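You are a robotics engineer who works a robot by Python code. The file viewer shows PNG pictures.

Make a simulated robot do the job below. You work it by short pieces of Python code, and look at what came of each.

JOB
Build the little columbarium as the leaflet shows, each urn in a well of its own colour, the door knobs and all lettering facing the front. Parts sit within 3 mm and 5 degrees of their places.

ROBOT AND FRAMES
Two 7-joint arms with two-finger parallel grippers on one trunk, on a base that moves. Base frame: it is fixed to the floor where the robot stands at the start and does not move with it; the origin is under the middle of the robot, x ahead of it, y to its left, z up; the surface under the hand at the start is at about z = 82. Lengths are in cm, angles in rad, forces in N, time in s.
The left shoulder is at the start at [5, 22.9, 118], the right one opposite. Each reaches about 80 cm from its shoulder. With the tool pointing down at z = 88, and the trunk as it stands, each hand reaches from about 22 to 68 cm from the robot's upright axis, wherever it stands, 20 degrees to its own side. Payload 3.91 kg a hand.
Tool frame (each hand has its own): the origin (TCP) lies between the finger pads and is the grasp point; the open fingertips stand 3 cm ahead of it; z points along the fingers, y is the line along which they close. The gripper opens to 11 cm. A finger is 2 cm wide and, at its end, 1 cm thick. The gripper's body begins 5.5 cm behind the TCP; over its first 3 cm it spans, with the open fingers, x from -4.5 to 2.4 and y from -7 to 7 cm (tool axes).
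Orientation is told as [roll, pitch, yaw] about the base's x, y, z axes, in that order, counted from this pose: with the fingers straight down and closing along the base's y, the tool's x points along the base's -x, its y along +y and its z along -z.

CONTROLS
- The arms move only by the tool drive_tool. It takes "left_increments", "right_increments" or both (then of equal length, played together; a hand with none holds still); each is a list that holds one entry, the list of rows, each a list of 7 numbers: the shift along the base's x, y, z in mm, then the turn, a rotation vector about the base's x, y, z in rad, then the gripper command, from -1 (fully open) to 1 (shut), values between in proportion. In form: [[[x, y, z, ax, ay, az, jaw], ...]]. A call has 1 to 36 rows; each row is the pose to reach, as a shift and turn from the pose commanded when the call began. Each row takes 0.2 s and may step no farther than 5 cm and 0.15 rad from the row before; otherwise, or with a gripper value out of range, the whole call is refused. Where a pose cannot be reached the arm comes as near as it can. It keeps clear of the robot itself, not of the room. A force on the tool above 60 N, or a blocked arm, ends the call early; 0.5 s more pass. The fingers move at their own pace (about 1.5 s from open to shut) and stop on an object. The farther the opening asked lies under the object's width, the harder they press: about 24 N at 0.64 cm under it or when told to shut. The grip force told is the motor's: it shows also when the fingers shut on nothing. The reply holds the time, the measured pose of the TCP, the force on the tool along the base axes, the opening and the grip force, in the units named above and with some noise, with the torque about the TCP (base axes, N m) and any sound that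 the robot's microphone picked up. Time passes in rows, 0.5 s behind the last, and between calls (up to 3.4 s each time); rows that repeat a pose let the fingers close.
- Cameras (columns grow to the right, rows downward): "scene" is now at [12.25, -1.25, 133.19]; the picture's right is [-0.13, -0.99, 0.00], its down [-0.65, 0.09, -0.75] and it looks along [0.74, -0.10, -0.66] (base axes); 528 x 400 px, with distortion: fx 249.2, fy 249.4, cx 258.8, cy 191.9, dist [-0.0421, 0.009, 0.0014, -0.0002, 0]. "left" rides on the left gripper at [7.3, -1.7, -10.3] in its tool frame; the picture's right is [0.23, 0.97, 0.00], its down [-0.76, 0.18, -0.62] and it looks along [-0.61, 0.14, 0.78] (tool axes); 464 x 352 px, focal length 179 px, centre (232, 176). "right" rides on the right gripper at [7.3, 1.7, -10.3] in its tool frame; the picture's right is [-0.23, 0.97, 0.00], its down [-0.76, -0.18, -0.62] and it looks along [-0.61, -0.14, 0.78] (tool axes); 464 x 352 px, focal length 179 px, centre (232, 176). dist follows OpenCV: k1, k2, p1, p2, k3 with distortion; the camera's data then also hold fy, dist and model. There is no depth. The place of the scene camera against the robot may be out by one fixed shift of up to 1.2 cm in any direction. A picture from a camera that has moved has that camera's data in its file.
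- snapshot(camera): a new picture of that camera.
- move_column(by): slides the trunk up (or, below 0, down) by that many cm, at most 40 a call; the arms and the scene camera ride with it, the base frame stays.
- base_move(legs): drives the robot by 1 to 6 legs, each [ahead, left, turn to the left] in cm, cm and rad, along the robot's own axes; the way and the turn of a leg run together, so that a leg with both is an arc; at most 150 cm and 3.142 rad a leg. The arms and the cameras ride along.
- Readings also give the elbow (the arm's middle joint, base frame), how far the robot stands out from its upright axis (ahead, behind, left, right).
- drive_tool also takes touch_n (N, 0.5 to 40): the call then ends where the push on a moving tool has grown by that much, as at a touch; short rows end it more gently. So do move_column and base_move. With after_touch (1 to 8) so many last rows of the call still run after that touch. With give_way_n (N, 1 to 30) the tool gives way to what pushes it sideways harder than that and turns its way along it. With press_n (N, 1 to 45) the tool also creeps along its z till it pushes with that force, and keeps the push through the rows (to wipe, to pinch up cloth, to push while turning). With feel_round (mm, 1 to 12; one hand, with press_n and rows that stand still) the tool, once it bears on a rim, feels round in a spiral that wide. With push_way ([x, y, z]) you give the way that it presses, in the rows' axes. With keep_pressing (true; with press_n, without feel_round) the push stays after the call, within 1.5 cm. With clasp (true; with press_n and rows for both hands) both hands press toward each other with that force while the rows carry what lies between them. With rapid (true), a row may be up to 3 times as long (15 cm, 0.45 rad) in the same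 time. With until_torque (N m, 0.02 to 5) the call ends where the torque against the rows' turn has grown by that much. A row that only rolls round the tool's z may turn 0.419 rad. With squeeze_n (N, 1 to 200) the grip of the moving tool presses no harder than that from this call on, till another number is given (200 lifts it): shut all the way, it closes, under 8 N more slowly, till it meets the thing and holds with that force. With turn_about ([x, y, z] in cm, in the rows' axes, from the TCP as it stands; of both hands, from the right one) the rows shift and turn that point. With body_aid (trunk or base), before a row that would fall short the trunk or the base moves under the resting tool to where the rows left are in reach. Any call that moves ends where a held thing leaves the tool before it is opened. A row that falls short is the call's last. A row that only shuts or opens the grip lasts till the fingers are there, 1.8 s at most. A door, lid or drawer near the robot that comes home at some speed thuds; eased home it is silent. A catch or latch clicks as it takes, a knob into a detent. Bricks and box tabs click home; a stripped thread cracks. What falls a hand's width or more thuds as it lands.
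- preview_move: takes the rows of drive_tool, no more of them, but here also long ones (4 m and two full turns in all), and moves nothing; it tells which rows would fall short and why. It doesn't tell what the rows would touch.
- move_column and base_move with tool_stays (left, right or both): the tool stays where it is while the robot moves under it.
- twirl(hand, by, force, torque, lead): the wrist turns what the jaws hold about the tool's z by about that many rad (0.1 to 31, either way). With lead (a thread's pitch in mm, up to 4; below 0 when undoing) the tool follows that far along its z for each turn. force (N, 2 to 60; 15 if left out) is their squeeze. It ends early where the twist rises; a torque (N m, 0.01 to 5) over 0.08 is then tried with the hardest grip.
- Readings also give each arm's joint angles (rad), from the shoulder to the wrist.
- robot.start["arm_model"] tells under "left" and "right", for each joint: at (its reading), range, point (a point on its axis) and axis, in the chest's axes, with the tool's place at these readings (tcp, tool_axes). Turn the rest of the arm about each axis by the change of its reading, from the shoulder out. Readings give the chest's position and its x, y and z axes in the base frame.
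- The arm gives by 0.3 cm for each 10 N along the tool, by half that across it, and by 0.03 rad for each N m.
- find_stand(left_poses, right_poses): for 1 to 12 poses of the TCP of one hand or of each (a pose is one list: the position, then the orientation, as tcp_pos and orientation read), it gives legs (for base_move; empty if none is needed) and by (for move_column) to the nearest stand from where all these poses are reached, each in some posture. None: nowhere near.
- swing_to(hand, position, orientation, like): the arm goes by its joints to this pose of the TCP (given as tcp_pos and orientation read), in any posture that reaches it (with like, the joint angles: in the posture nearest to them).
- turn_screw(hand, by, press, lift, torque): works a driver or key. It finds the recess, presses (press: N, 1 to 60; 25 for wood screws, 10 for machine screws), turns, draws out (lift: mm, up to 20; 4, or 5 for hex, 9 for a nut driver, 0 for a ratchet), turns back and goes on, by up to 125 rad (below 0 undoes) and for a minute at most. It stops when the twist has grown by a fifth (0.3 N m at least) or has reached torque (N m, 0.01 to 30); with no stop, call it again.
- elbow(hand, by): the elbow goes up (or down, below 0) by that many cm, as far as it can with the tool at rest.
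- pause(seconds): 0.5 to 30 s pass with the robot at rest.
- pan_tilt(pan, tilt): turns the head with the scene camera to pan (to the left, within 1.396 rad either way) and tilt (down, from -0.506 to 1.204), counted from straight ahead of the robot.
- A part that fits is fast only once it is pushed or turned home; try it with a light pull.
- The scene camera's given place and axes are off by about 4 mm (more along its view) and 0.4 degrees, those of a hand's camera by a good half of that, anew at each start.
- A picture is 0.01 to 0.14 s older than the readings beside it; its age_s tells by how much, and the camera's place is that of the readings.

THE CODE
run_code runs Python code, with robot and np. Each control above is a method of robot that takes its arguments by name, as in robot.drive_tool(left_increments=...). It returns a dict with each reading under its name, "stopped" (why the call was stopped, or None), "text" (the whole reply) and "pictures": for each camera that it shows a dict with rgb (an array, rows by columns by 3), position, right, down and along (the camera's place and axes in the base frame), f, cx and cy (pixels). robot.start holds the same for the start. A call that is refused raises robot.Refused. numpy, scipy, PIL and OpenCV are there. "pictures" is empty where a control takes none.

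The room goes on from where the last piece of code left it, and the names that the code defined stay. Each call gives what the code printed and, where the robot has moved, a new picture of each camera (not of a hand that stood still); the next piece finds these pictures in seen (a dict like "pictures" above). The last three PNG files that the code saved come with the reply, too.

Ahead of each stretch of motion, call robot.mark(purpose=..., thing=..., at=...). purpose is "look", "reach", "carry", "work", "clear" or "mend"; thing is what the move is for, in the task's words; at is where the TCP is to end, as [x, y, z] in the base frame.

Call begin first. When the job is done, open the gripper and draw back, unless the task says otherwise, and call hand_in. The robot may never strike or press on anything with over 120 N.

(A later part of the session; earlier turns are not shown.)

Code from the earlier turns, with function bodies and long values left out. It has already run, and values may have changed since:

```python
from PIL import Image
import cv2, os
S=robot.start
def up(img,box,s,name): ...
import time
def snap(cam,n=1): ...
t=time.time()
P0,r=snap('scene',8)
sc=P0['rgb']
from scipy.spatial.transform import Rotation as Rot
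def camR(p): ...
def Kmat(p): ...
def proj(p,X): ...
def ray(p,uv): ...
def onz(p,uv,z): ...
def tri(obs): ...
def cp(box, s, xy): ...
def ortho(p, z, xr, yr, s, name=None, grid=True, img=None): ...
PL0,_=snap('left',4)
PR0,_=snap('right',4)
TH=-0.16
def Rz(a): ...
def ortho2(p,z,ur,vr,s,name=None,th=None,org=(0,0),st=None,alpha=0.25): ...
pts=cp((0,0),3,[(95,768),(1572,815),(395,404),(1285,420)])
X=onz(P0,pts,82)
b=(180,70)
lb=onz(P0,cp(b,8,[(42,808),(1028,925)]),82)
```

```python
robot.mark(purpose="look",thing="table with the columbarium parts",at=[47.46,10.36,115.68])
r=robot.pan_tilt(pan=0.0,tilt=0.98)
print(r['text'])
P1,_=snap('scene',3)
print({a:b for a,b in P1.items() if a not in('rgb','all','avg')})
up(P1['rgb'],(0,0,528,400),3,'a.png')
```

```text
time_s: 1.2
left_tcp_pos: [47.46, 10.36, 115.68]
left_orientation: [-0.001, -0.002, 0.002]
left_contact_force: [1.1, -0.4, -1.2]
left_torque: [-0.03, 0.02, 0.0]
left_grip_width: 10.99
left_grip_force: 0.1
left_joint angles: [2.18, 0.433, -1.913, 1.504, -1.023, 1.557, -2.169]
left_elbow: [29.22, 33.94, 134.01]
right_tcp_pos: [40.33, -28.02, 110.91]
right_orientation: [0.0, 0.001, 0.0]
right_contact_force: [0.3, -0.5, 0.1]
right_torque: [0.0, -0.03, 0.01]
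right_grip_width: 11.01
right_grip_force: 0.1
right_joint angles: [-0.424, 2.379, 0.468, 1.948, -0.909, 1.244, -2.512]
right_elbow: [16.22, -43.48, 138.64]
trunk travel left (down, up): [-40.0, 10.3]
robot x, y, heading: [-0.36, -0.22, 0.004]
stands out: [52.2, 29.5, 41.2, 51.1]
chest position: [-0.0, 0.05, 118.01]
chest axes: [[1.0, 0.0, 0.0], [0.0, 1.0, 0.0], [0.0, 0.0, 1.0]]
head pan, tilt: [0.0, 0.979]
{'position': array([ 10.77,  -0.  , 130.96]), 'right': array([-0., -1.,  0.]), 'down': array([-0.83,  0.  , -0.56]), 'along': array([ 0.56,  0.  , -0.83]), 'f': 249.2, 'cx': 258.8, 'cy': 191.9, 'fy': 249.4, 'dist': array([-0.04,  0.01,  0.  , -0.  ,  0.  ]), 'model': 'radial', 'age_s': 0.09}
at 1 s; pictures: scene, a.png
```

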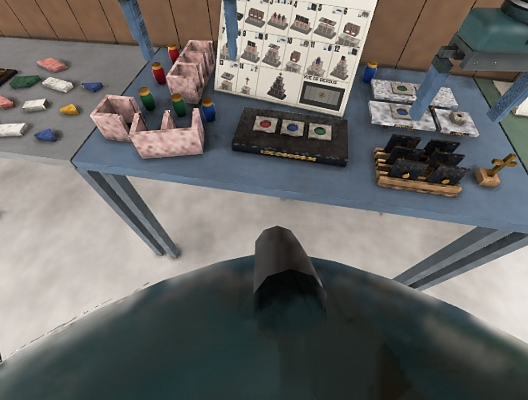

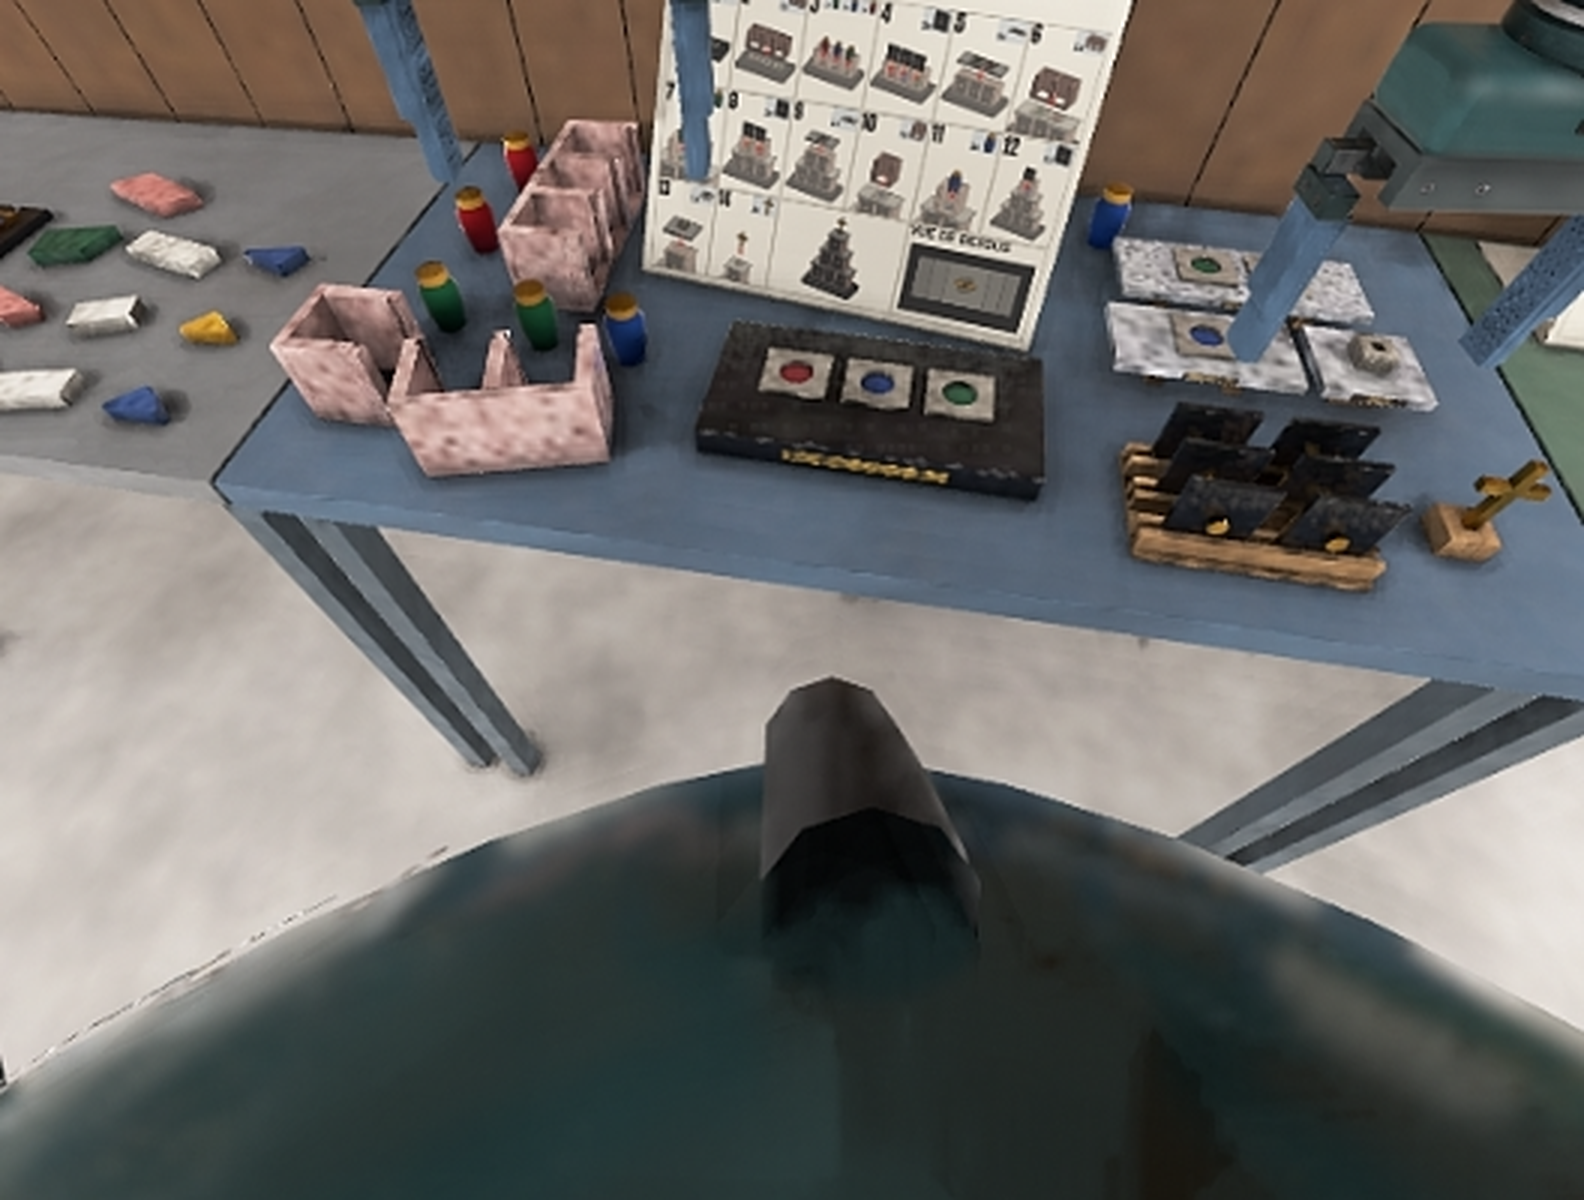

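```python
TH=-0.17
def W(u,v,z): return Rz(TH)@np.array([u,v,z],float)
def Tt(X): return np.array(X,float)@Rz(TH)
R0=np.array([[-1.,0,0],[0,1,0],[0,0,-1]])
def Rtool(rpy): return Rot.from_euler('xyz',rpy).as_matrix()@R0
def rpy_of(R): return Rot.from_matrix(R@R0.T).as_euler('xyz')
AM=S['arm_model']
def fk(hand,q,full=False):
    m=AM[hand]; R=np.eye(3); t=np.zeros(3); pts=[];axs=[]
    for i in range(7):
        a=np.array(m['axis'][i]);a=a/np.linalg.norm(a);p=np.array(m['point'][i])
        pts.append(R@p+t);axs.append(R@a)
        Ri=Rot.from_rotvec(a*(q[i]-m['at'][i])).as_matrix()
        t=R@(p-Ri@p)+t; R=R@Ri
    X=R@np.array(m['tcp'])+t; Rt=R@np.array(m['tool_axes']).T
    return (X,Rt,np.array(pts),np.array(axs)) if full else (X,Rt)
print(fk('left',np.zeros(7),True)); 
for nm,kw in [('wall3',dict(left_poses=[list(W(81,36,91))+[0,0,TH+np.pi/2]])),
              ('red2',dict(left_poses=[list(W(96,49,89))+[0,0,TH]])),
              ('far',dict(left_poses=[list(W(115,0,100))+[0,0,TH+np.pi/2]])),
              ('all',dict(left_poses=[list(W(81,36,91))+[0,0,TH+np.pi/2],list(W(96,49,89))+[0,-0.6,TH],list(W(63,1,94))+[0,0,TH]],right_poses=[list(W(86,-34,86))+[0,0,TH-np.pi/2],list(W(51,-27,91))+[0,0,TH-np.pi/2]]))]:
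    try:
        r=robot.find_stand(**kw); print(nm,r['text'])
    except Exception as e: print(nm,'ERR',e)
```

```text
(array([  4.97,  22.89, -79.99]), array([[-1., -0., -0.],
       [-0.,  1.,  0.],
       [ 0.,  0., -1.]]), array([[  5.  ,  16.46,   0.  ],
       [  5.  ,  22.9 ,   0.  ],
       [  5.  ,  22.9 ,  -9.3 ],
       [  7.  ,  22.9 , -31.  ],
       [  4.99,  22.89, -40.6 ],
       [  4.98,  22.9 , -60.99],
       [  4.98,  22.89, -66.49]]), array([[ 0., -1.,  0.],
       [ 1.,  0., -0.],
       [ 0., -0.,  1.],
       [ 0., -1., -0.],
       [ 0., -0.,  1.],
       [ 0., -1., -0.],
       [ 0., -0.,  1.]]))
wall3 legs: [[30.0, 0.0, 0.0], [0.0, 0.0, -0.262]]
by: 0.0
red2 legs: [[30.0, 15.0, 0.0], [0.0, 0.0, -0.524]]
by: -10.0
far legs: None
by: None
all legs: [[30.0, 0.0, 0.0], [0.0, 0.0, -0.262]]
by: -20.0
at 1 s; pictures: scene
```

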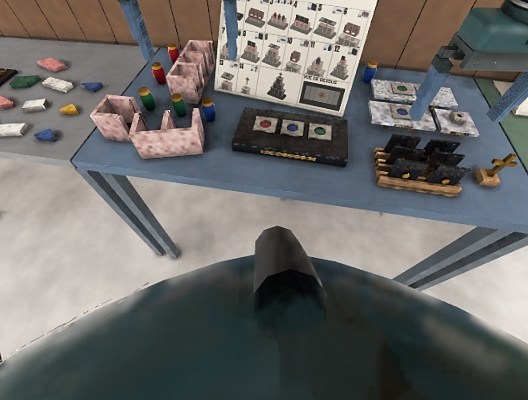

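```python
for u in (70,78,84,88,92,96,100,105):
    r=robot.find_stand(left_poses=[list(W(u,20,100))+[0,0,TH+np.pi/2]]); print(u,r['text'].replace('\n',' '))
for x in (-90,-110,-130):
    r=robot.find_stand(left_poses=[[x,0,100,0,0,np.pi/2]]); print(x,r['text'].replace('\n',' '))
```

```text
70 legs: [[22.5, 0.0, 0.0]] by: 0.0
78 legs: [[30.0, 0.0, 0.0]] by: 0.0
84 legs: [[30.0, 0.0, 0.0], [0.0, 0.0, -0.262]] by: 0.0
88 legs: [[30.0, -7.5, 0.0], [0.0, 0.0, -0.262]] by: 0.0
92 legs: [[22.5, 0.0, 0.0], [0.0, 0.0, -1.047]] by: 0.0
96 legs: [[22.5, 0.0, 0.0], [0.0, 0.0, -1.047]] by: 0.0
100 legs: [[22.5, 0.0, 0.0], [0.0, 0.0, -1.047]] by: 0.0
105 legs: None by: None
-90 legs: [[-52.5, -7.5, 0.0]] by: 0.0
-110 legs: [[-67.5, -15.0, 0.0]] by: 0.0
-130 legs: [[-90.0, -7.5, 0.0]] by: 0.0
at 1 s; pictures: scene
```

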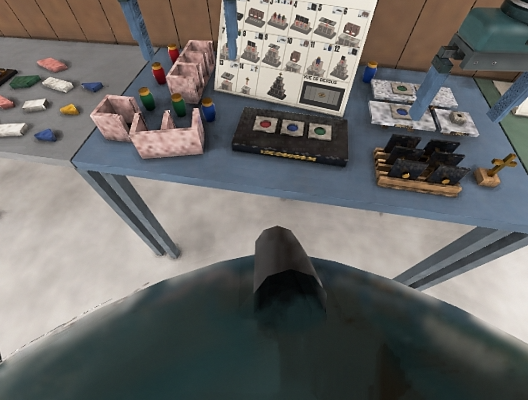

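```python
LOG=[]
def brief(r,hands=('left','right')):
    s='t=%.1f stopped=%s'%(r['time_s'],r['stopped'])
    for h in hands:
        s+='\n %s T=%s rpy=%s F=%s M=%s w=%.2f gf=%.1f\n    q=%s elbowT=%s'%(h,np.round(Tt(r[h+'_tcp_pos']),2),np.round(rpy_of(Rz(-TH)@Rtool(r[h+'_orientation'])),3).tolist(),r[h+'_contact_force'],r[h+'_torque'],r[h+'_grip_width'],r[h+'_grip_force'],r[h+'_joint angles'],np.round(Tt(r[h+'_elbow']),1))
    s+='\n chestT=%s'%np.round(Tt(r['chest position']),2)
    extra=[l for l in r['text'].split('\n') if not any(l.startswith(k) for k in ('time_s','left_','right_','trunk travel','robot x','stands out','chest','head pan'))]
    if extra: s+='\n '+' | '.join(extra)
    print(s)
robot.mark(purpose="reach",thing="stand before the plinth, for the three-niche wall",at=list(W(74.5,12,115.7)))
r=robot.base_move(legs=[[27.0,-0.8,-0.17]])
print(r['text']); brief(r); LAST=r
P2,_=snap('scene',3); PL2,_=snap('left',3); PR2,_=snap('right',3)
up(P2['rgb'],(0,0,528,400),3,'a.png')
```

```text
time_s: 3.4
left_tcp_pos: [75.54, -1.38, 115.68]
left_orientation: [-0.002, -0.001, -0.178]
left_contact_force: [-0.3, 0.1, 0.1]
left_torque: [-0.01, 0.03, -0.01]
left_grip_width: 10.99
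left_grip_force: 0.1
left_joint angles: [2.18, 0.433, -1.913, 1.504, -1.023, 1.557, -2.169]
left_elbow: [61.7, 25.46, 133.92]
right_tcp_pos: [61.82, -38.03, 110.85]
right_orientation: [0.0, 0.0, -0.177]
right_contact_force: [0.4, 0.0, 0.4]
right_torque: [0.02, -0.02, 0.0]
right_grip_width: 11.01
right_grip_force: 0.1
right_joint angles: [-0.424, 2.379, 0.468, 1.948, -0.909, 1.244, -2.512]
right_elbow: [35.37, -49.21, 138.54]
trunk travel left (down, up): [-40.0, 10.3]
robot x, y, heading: [26.83, -3.33, -0.181]
stands out: [52.2, 29.5, 41.2, 51.1]
chest position: [27.11, -3.16, 118.0]
chest axes: [[0.9844, -0.176, -0.0004], [0.176, 0.9844, 0.0001], [0.0003, -0.0002, 1.0]]
head pan, tilt: [0.0, 0.979]
t=3.4 stopped=None
 left T=[ 74.68  11.42 115.68] rpy=[-0.002, -0.001, -0.008] F=[-0.3, 0.1, 0.1] M=[-0.01, 0.03, -0.01] w=10.99 gf=0.1
    q=[2.18, 0.433, -1.913, 1.504, -1.023, 1.557, -2.169] elbowT=[ 56.5  35.5 133.9]
 right T=[ 67.36 -27.02 110.85] rpy=[0.0, 0.0, -0.007] F=[0.4, 0.0, 0.4] M=[0.02, -0.02, 0.0] w=11.01 gf=0.1
    q=[-0.424, 2.379, 0.468, 1.948, -0.909, 1.244, -2.512] elbowT=[ 43.2 -42.5 138.5]
 chestT=[ 27.25   1.47 118.  ]
at 3 s; pictures: scene, right, left, a.png
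```

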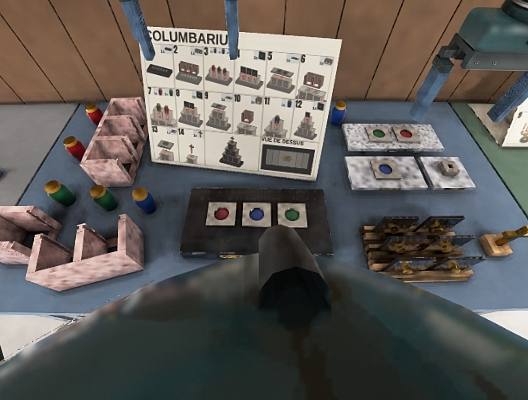

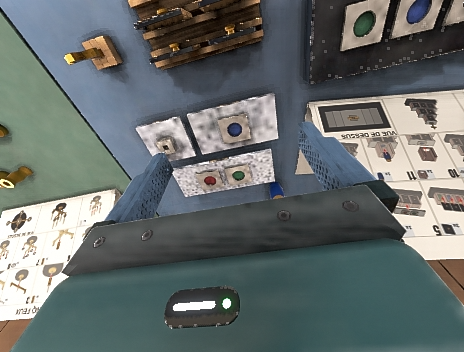

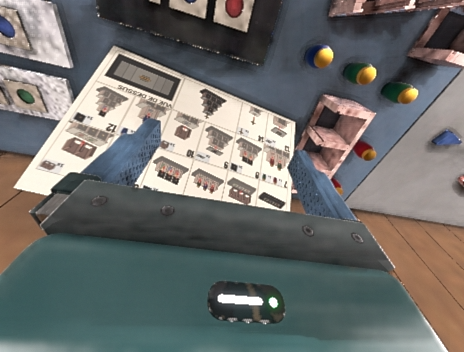

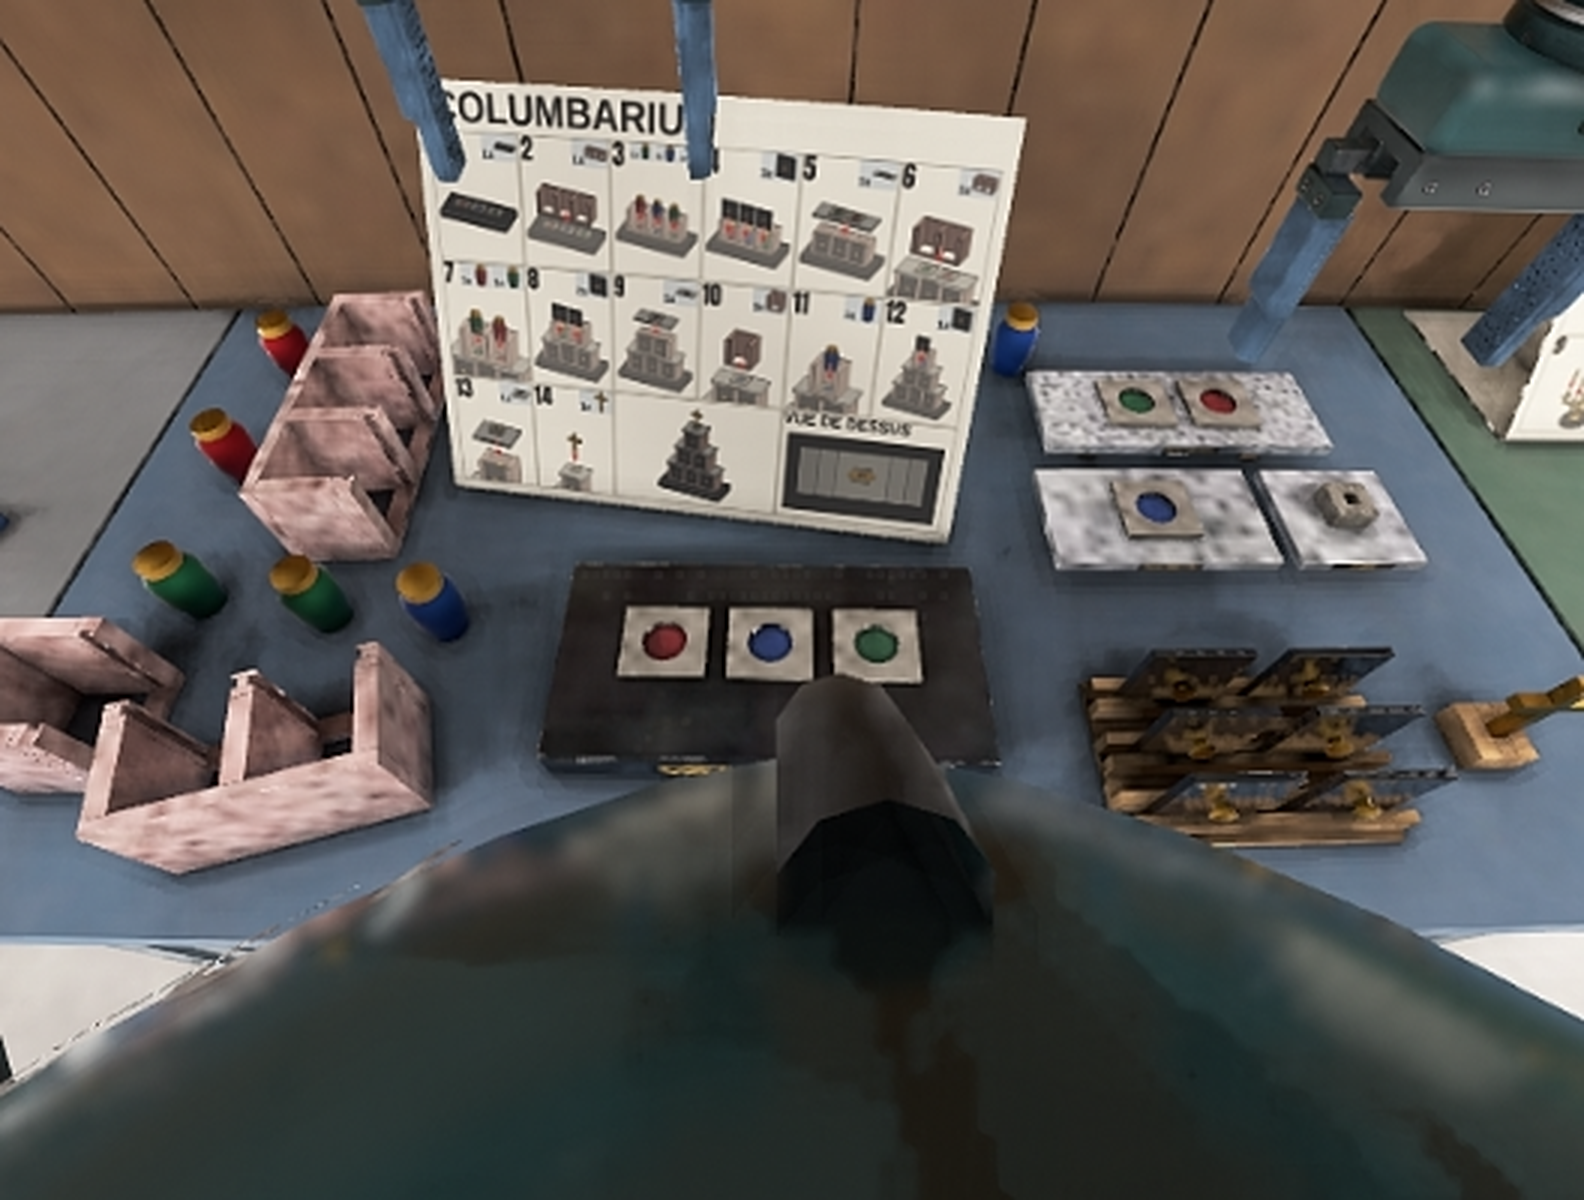

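```python
robot.mark(purpose="look",thing="plinth and leaflet",at=list(LAST['left_tcp_pos']))
r=robot.pan_tilt(pan=0.0,tilt=0.72); LAST=r
P3,_=snap('scene',3)
up(P3['rgb'],(0,0,528,400),3,'a.png')
up(P2['rgb'],(135,20,345,185),7,'b.png')
im=PL2['rgb'][::-1,::-1].copy()
up(im,(150,120,460,320),5,'c.png')
```

```text
at 5 s; pictures: scene, a.png, b.png, c.png
```

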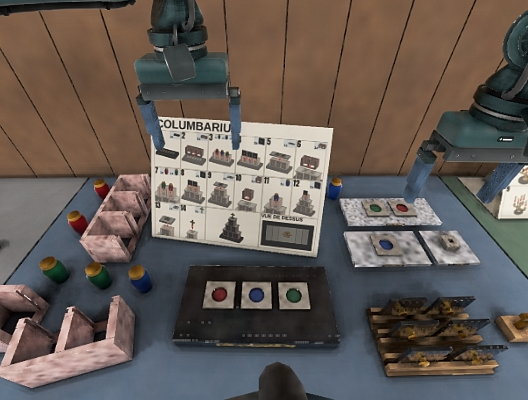

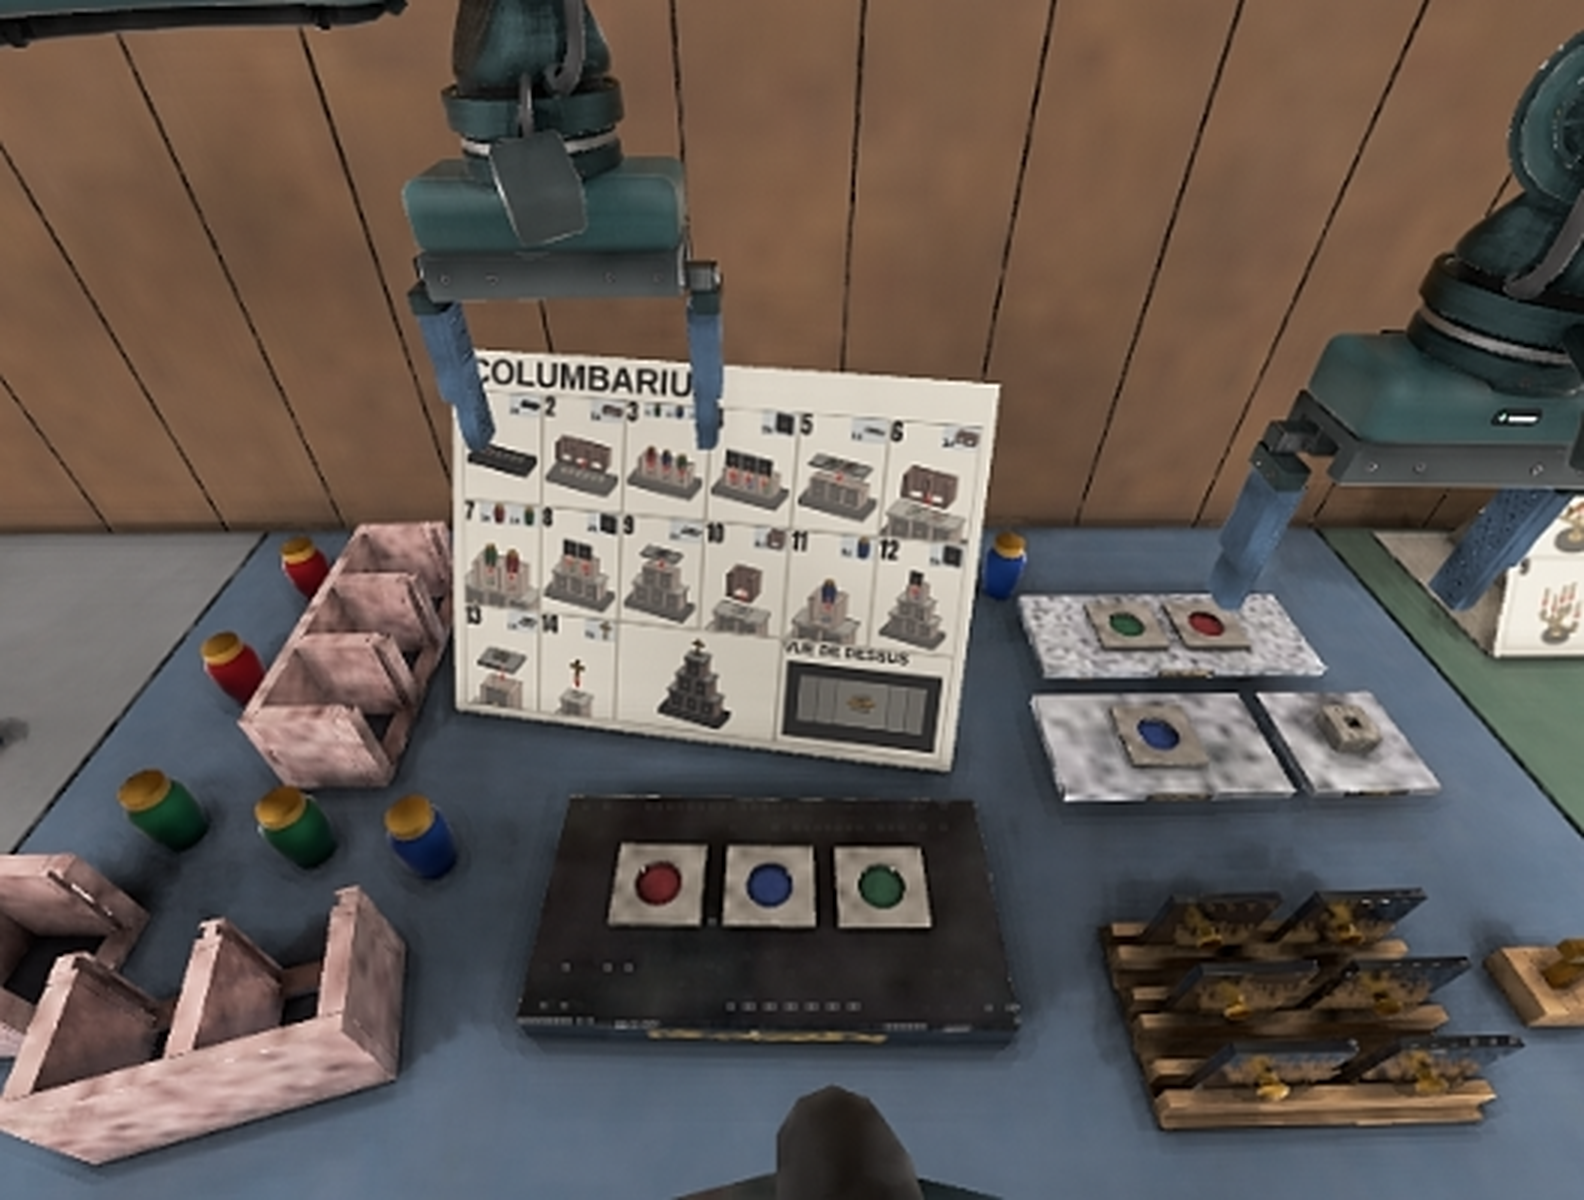

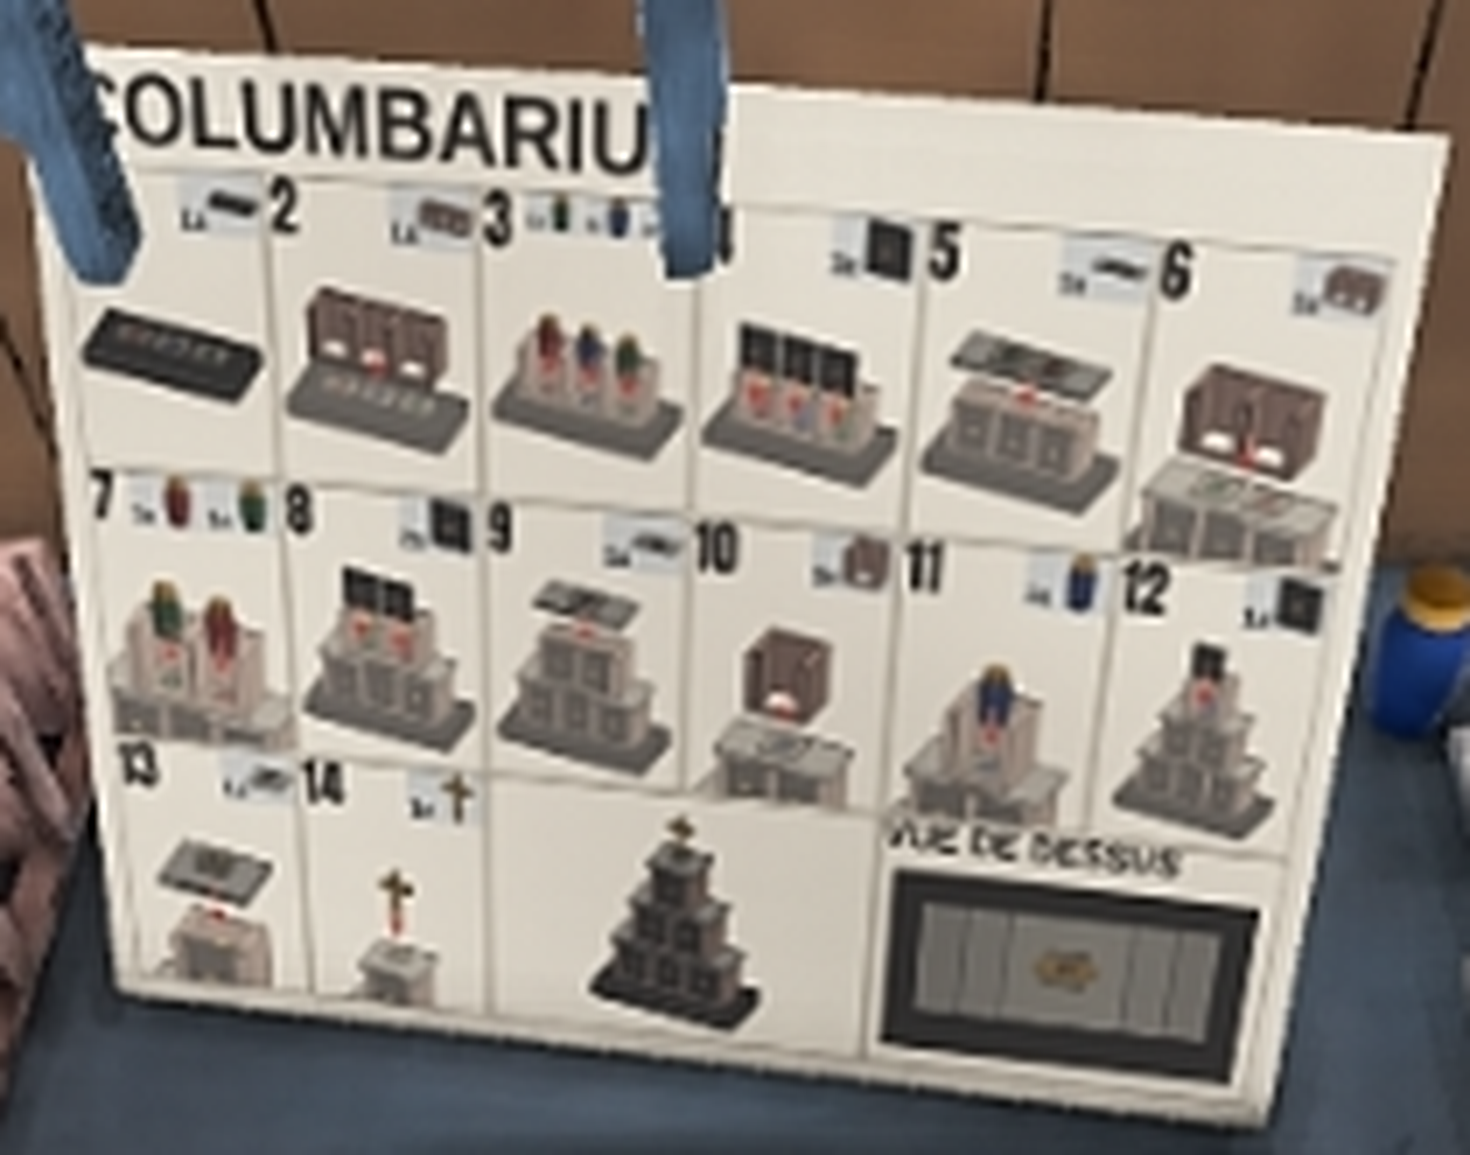

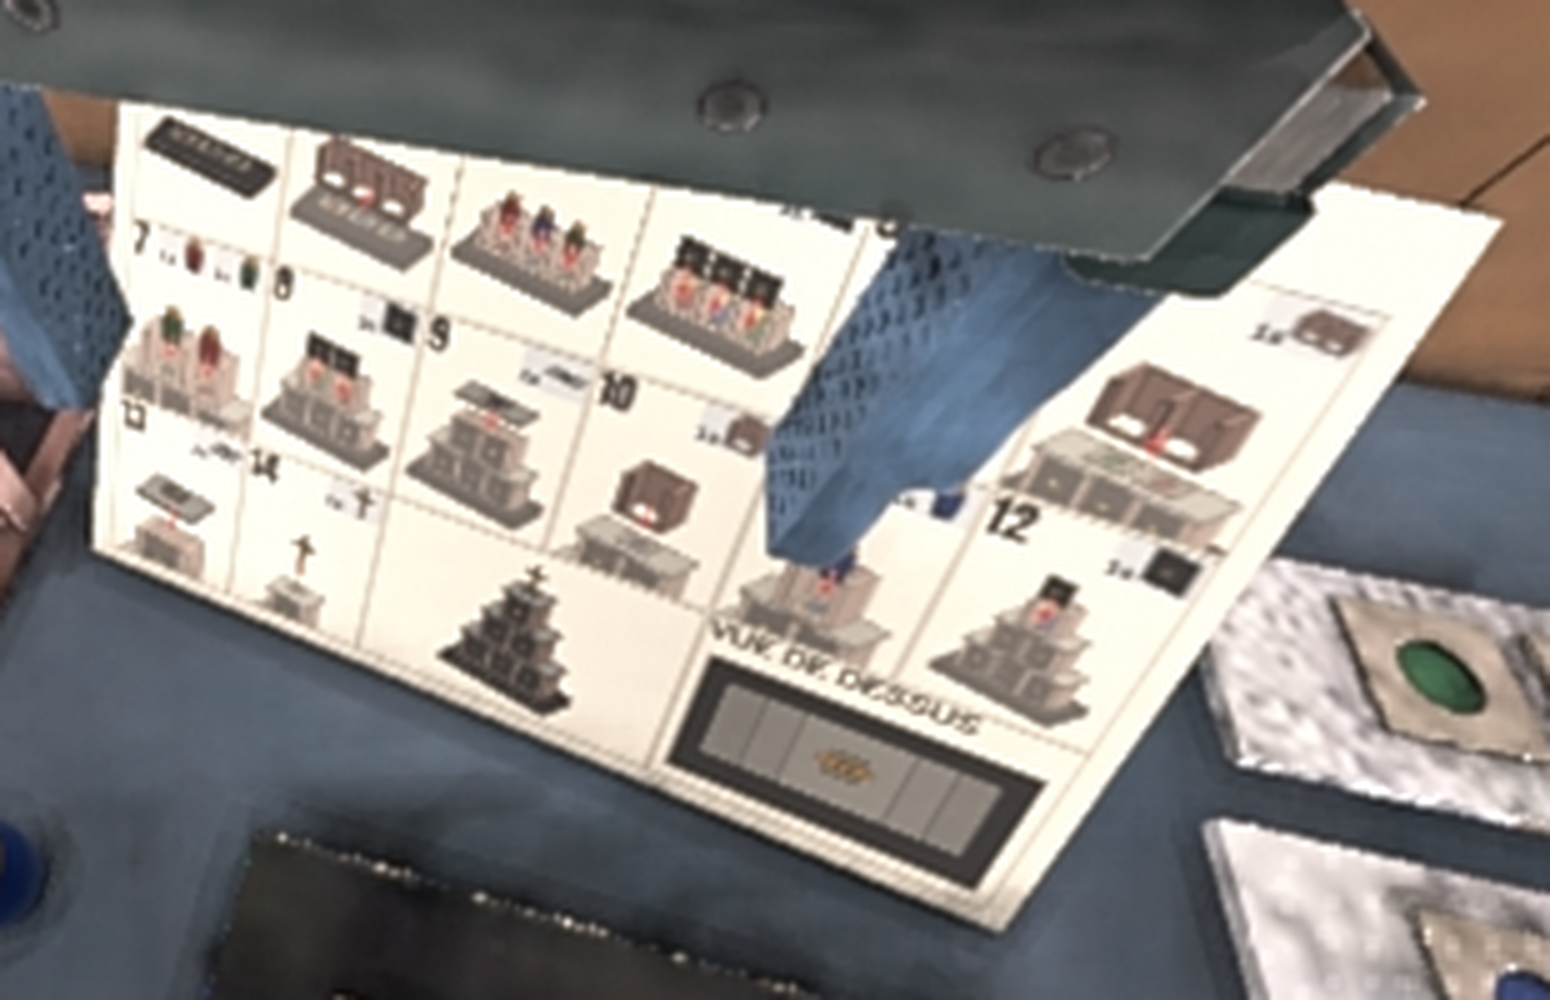

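```python
def zoom(p,box,s,name=None,ticks=10,lines=None,pts=None,gain=1.0,gamma=1.0):
    x0,y0,x1,y1=box
    H,Wd=p['rgb'].shape[:2]
    src=p.get('avg',p['rgb'].astype(np.float32))
    if gain!=1 or gamma!=1: src=255*(np.clip(src*gain,0,255)/255)**gamma
    M=np.array([[s,0,(0.5-x0)*s-0.5],[0,s,(0.5-y0)*s-0.5]],float)
    im=cv2.warpAffine(src.astype(np.float32),M,(int((x1-x0)*s),int((y1-y0)*s)),flags=cv2.INTER_CUBIC)
    im=np.clip(im,0,255).astype(np.uint8)
    f=lambda uv:((np.array(uv)-[x0,y0]+0.5)*s-0.5)
    if ticks:
        for x in range((x0//ticks+1)*ticks,x1,ticks):
            u=int(f((x,0))[0]); cv2.line(im,(u,0),(u,6),(255,255,0),1); cv2.putText(im,str(x),(u-12,18),0,0.4,(255,255,0),1)
        for y in range((y0//ticks+1)*ticks,y1,ticks):
            v=int(f((0,y))[1]); cv2.line(im,(0,v),(6,v),(255,255,0),1); cv2.putText(im,str(y),(8,v+4),0,0.4,(255,255,0),1)
    for L,c in (lines or []):
        q=f(L)
        if np.all(np.abs(q)<2e4): cv2.polylines(im,[(q*16).astype(np.int32)],False,c,1,cv2.LINE_AA,4)
    for Q,c in (pts or []):
        for q in f(Q):
            if np.all(np.abs(q)<2e4): cv2.circle(im,(int(q[0]*16),int(q[1]*16)),24,c,-1,cv2.LINE_AA,4)
    if name: Image.fromarray(im).save(name)
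    return im
zoom(P3,(0,275,145,395),10,'a.png')
zoom(P2,(55,88,160,195),11,'b.png')
zoom(PL2,(290,0,464,200),7,'c.png')
```

```text
at 5 s; pictures: a.png, b.png, c.png
```

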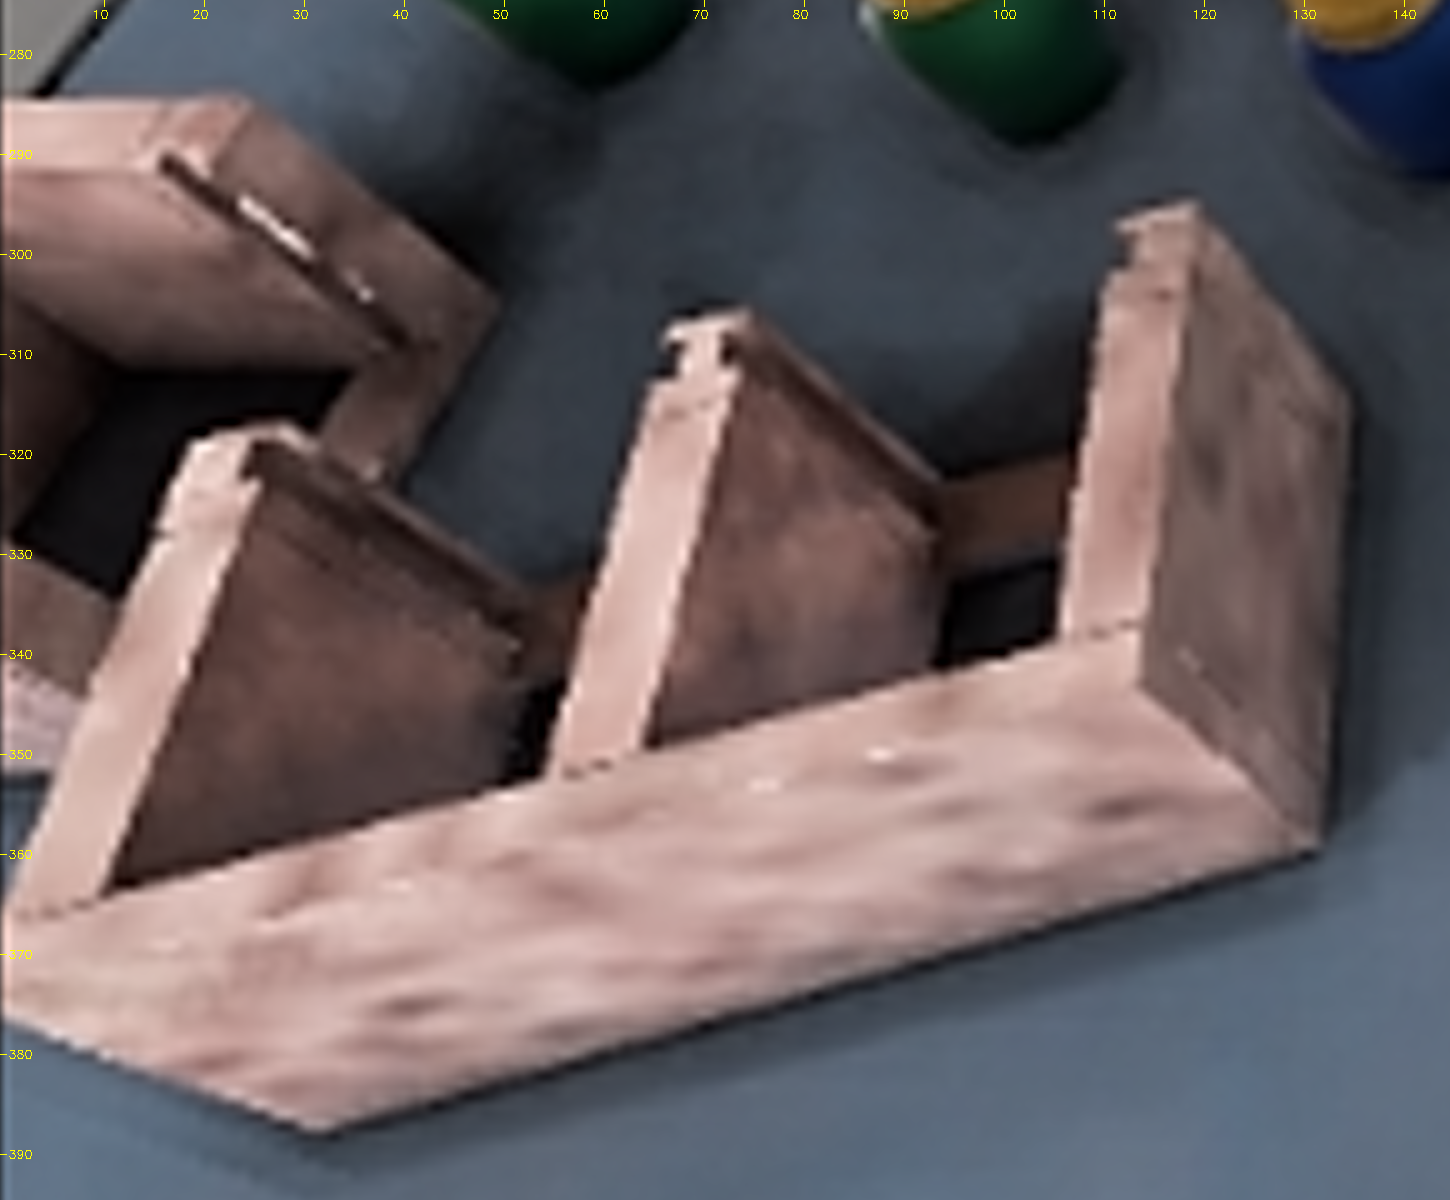

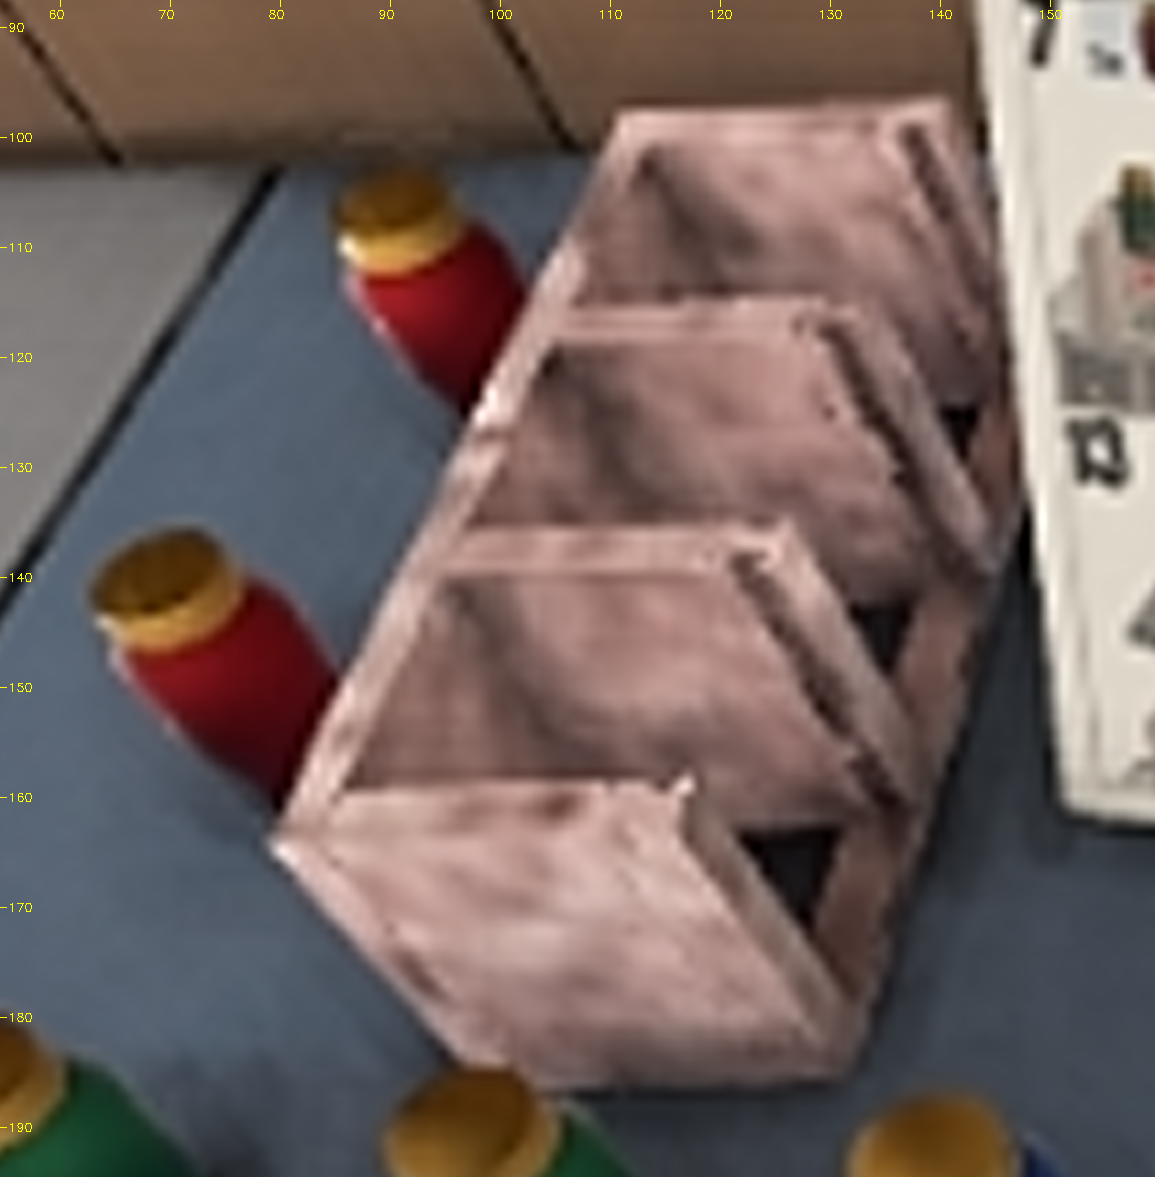

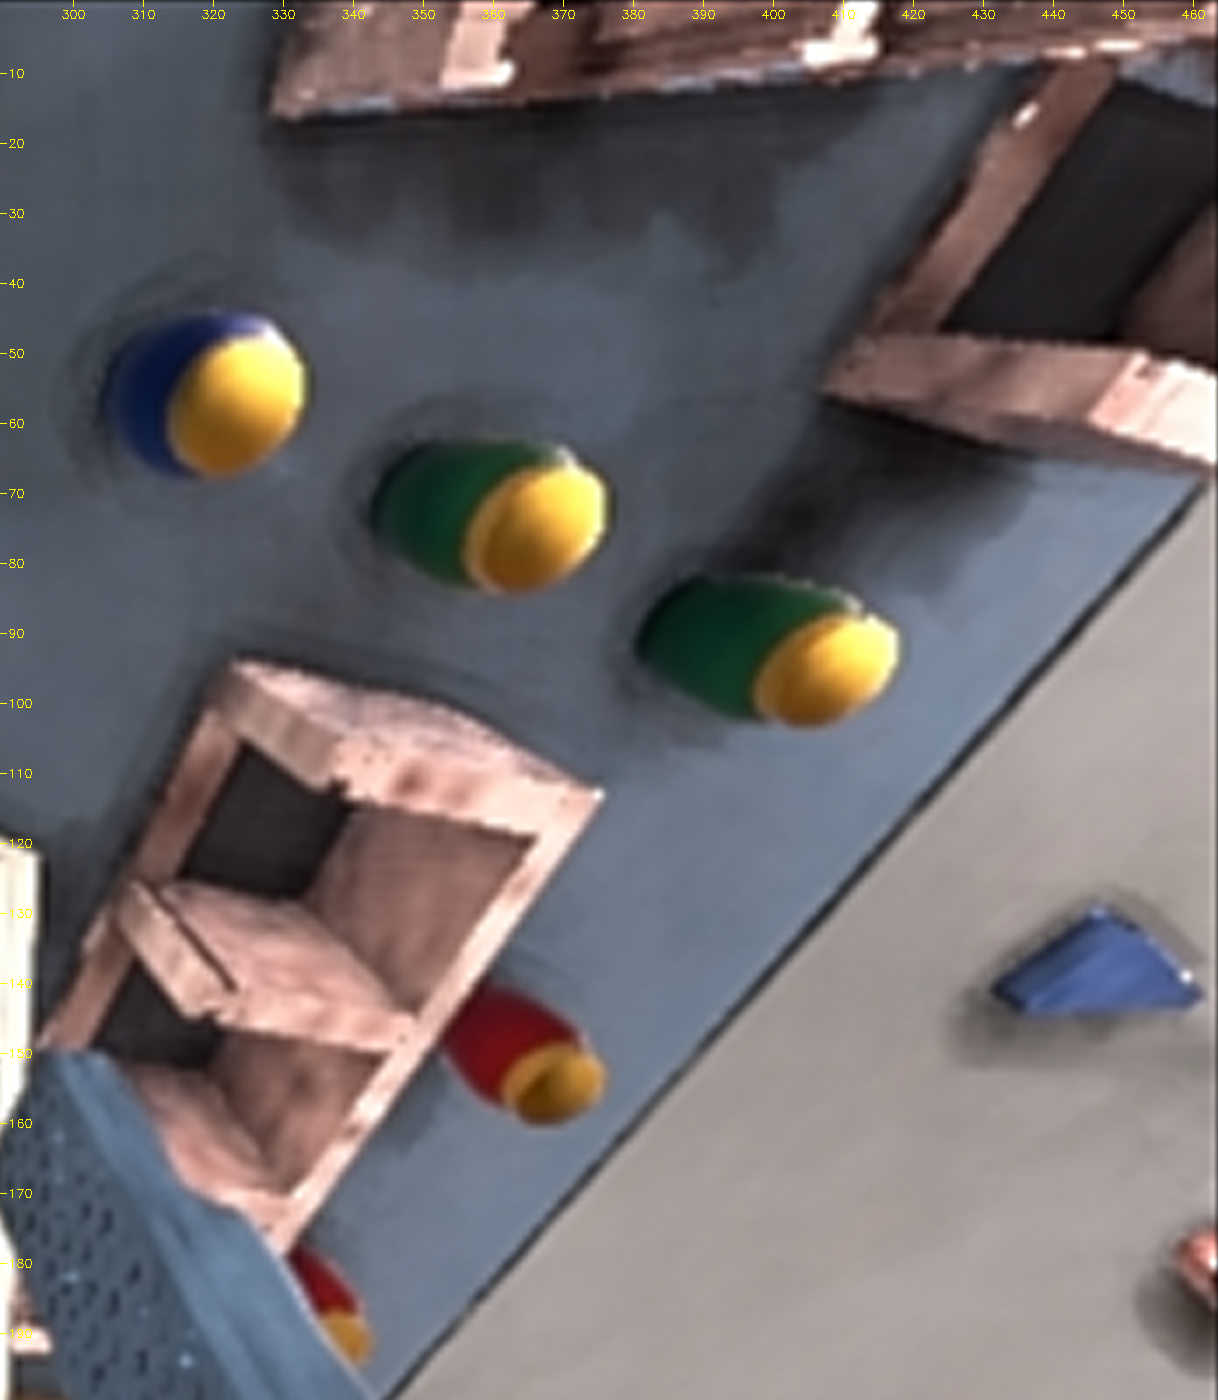

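```python
zoom(P3,(355,280,528,385),9,'a.png',gamma=0.7)
zoom(P2,(325,95,485,200),9,'b.png')
zoom(PR2,(55,0,305,205),6,'c.png',gamma=0.8)
```

```text
at 5 s; pictures: a.png, b.png, c.png
```

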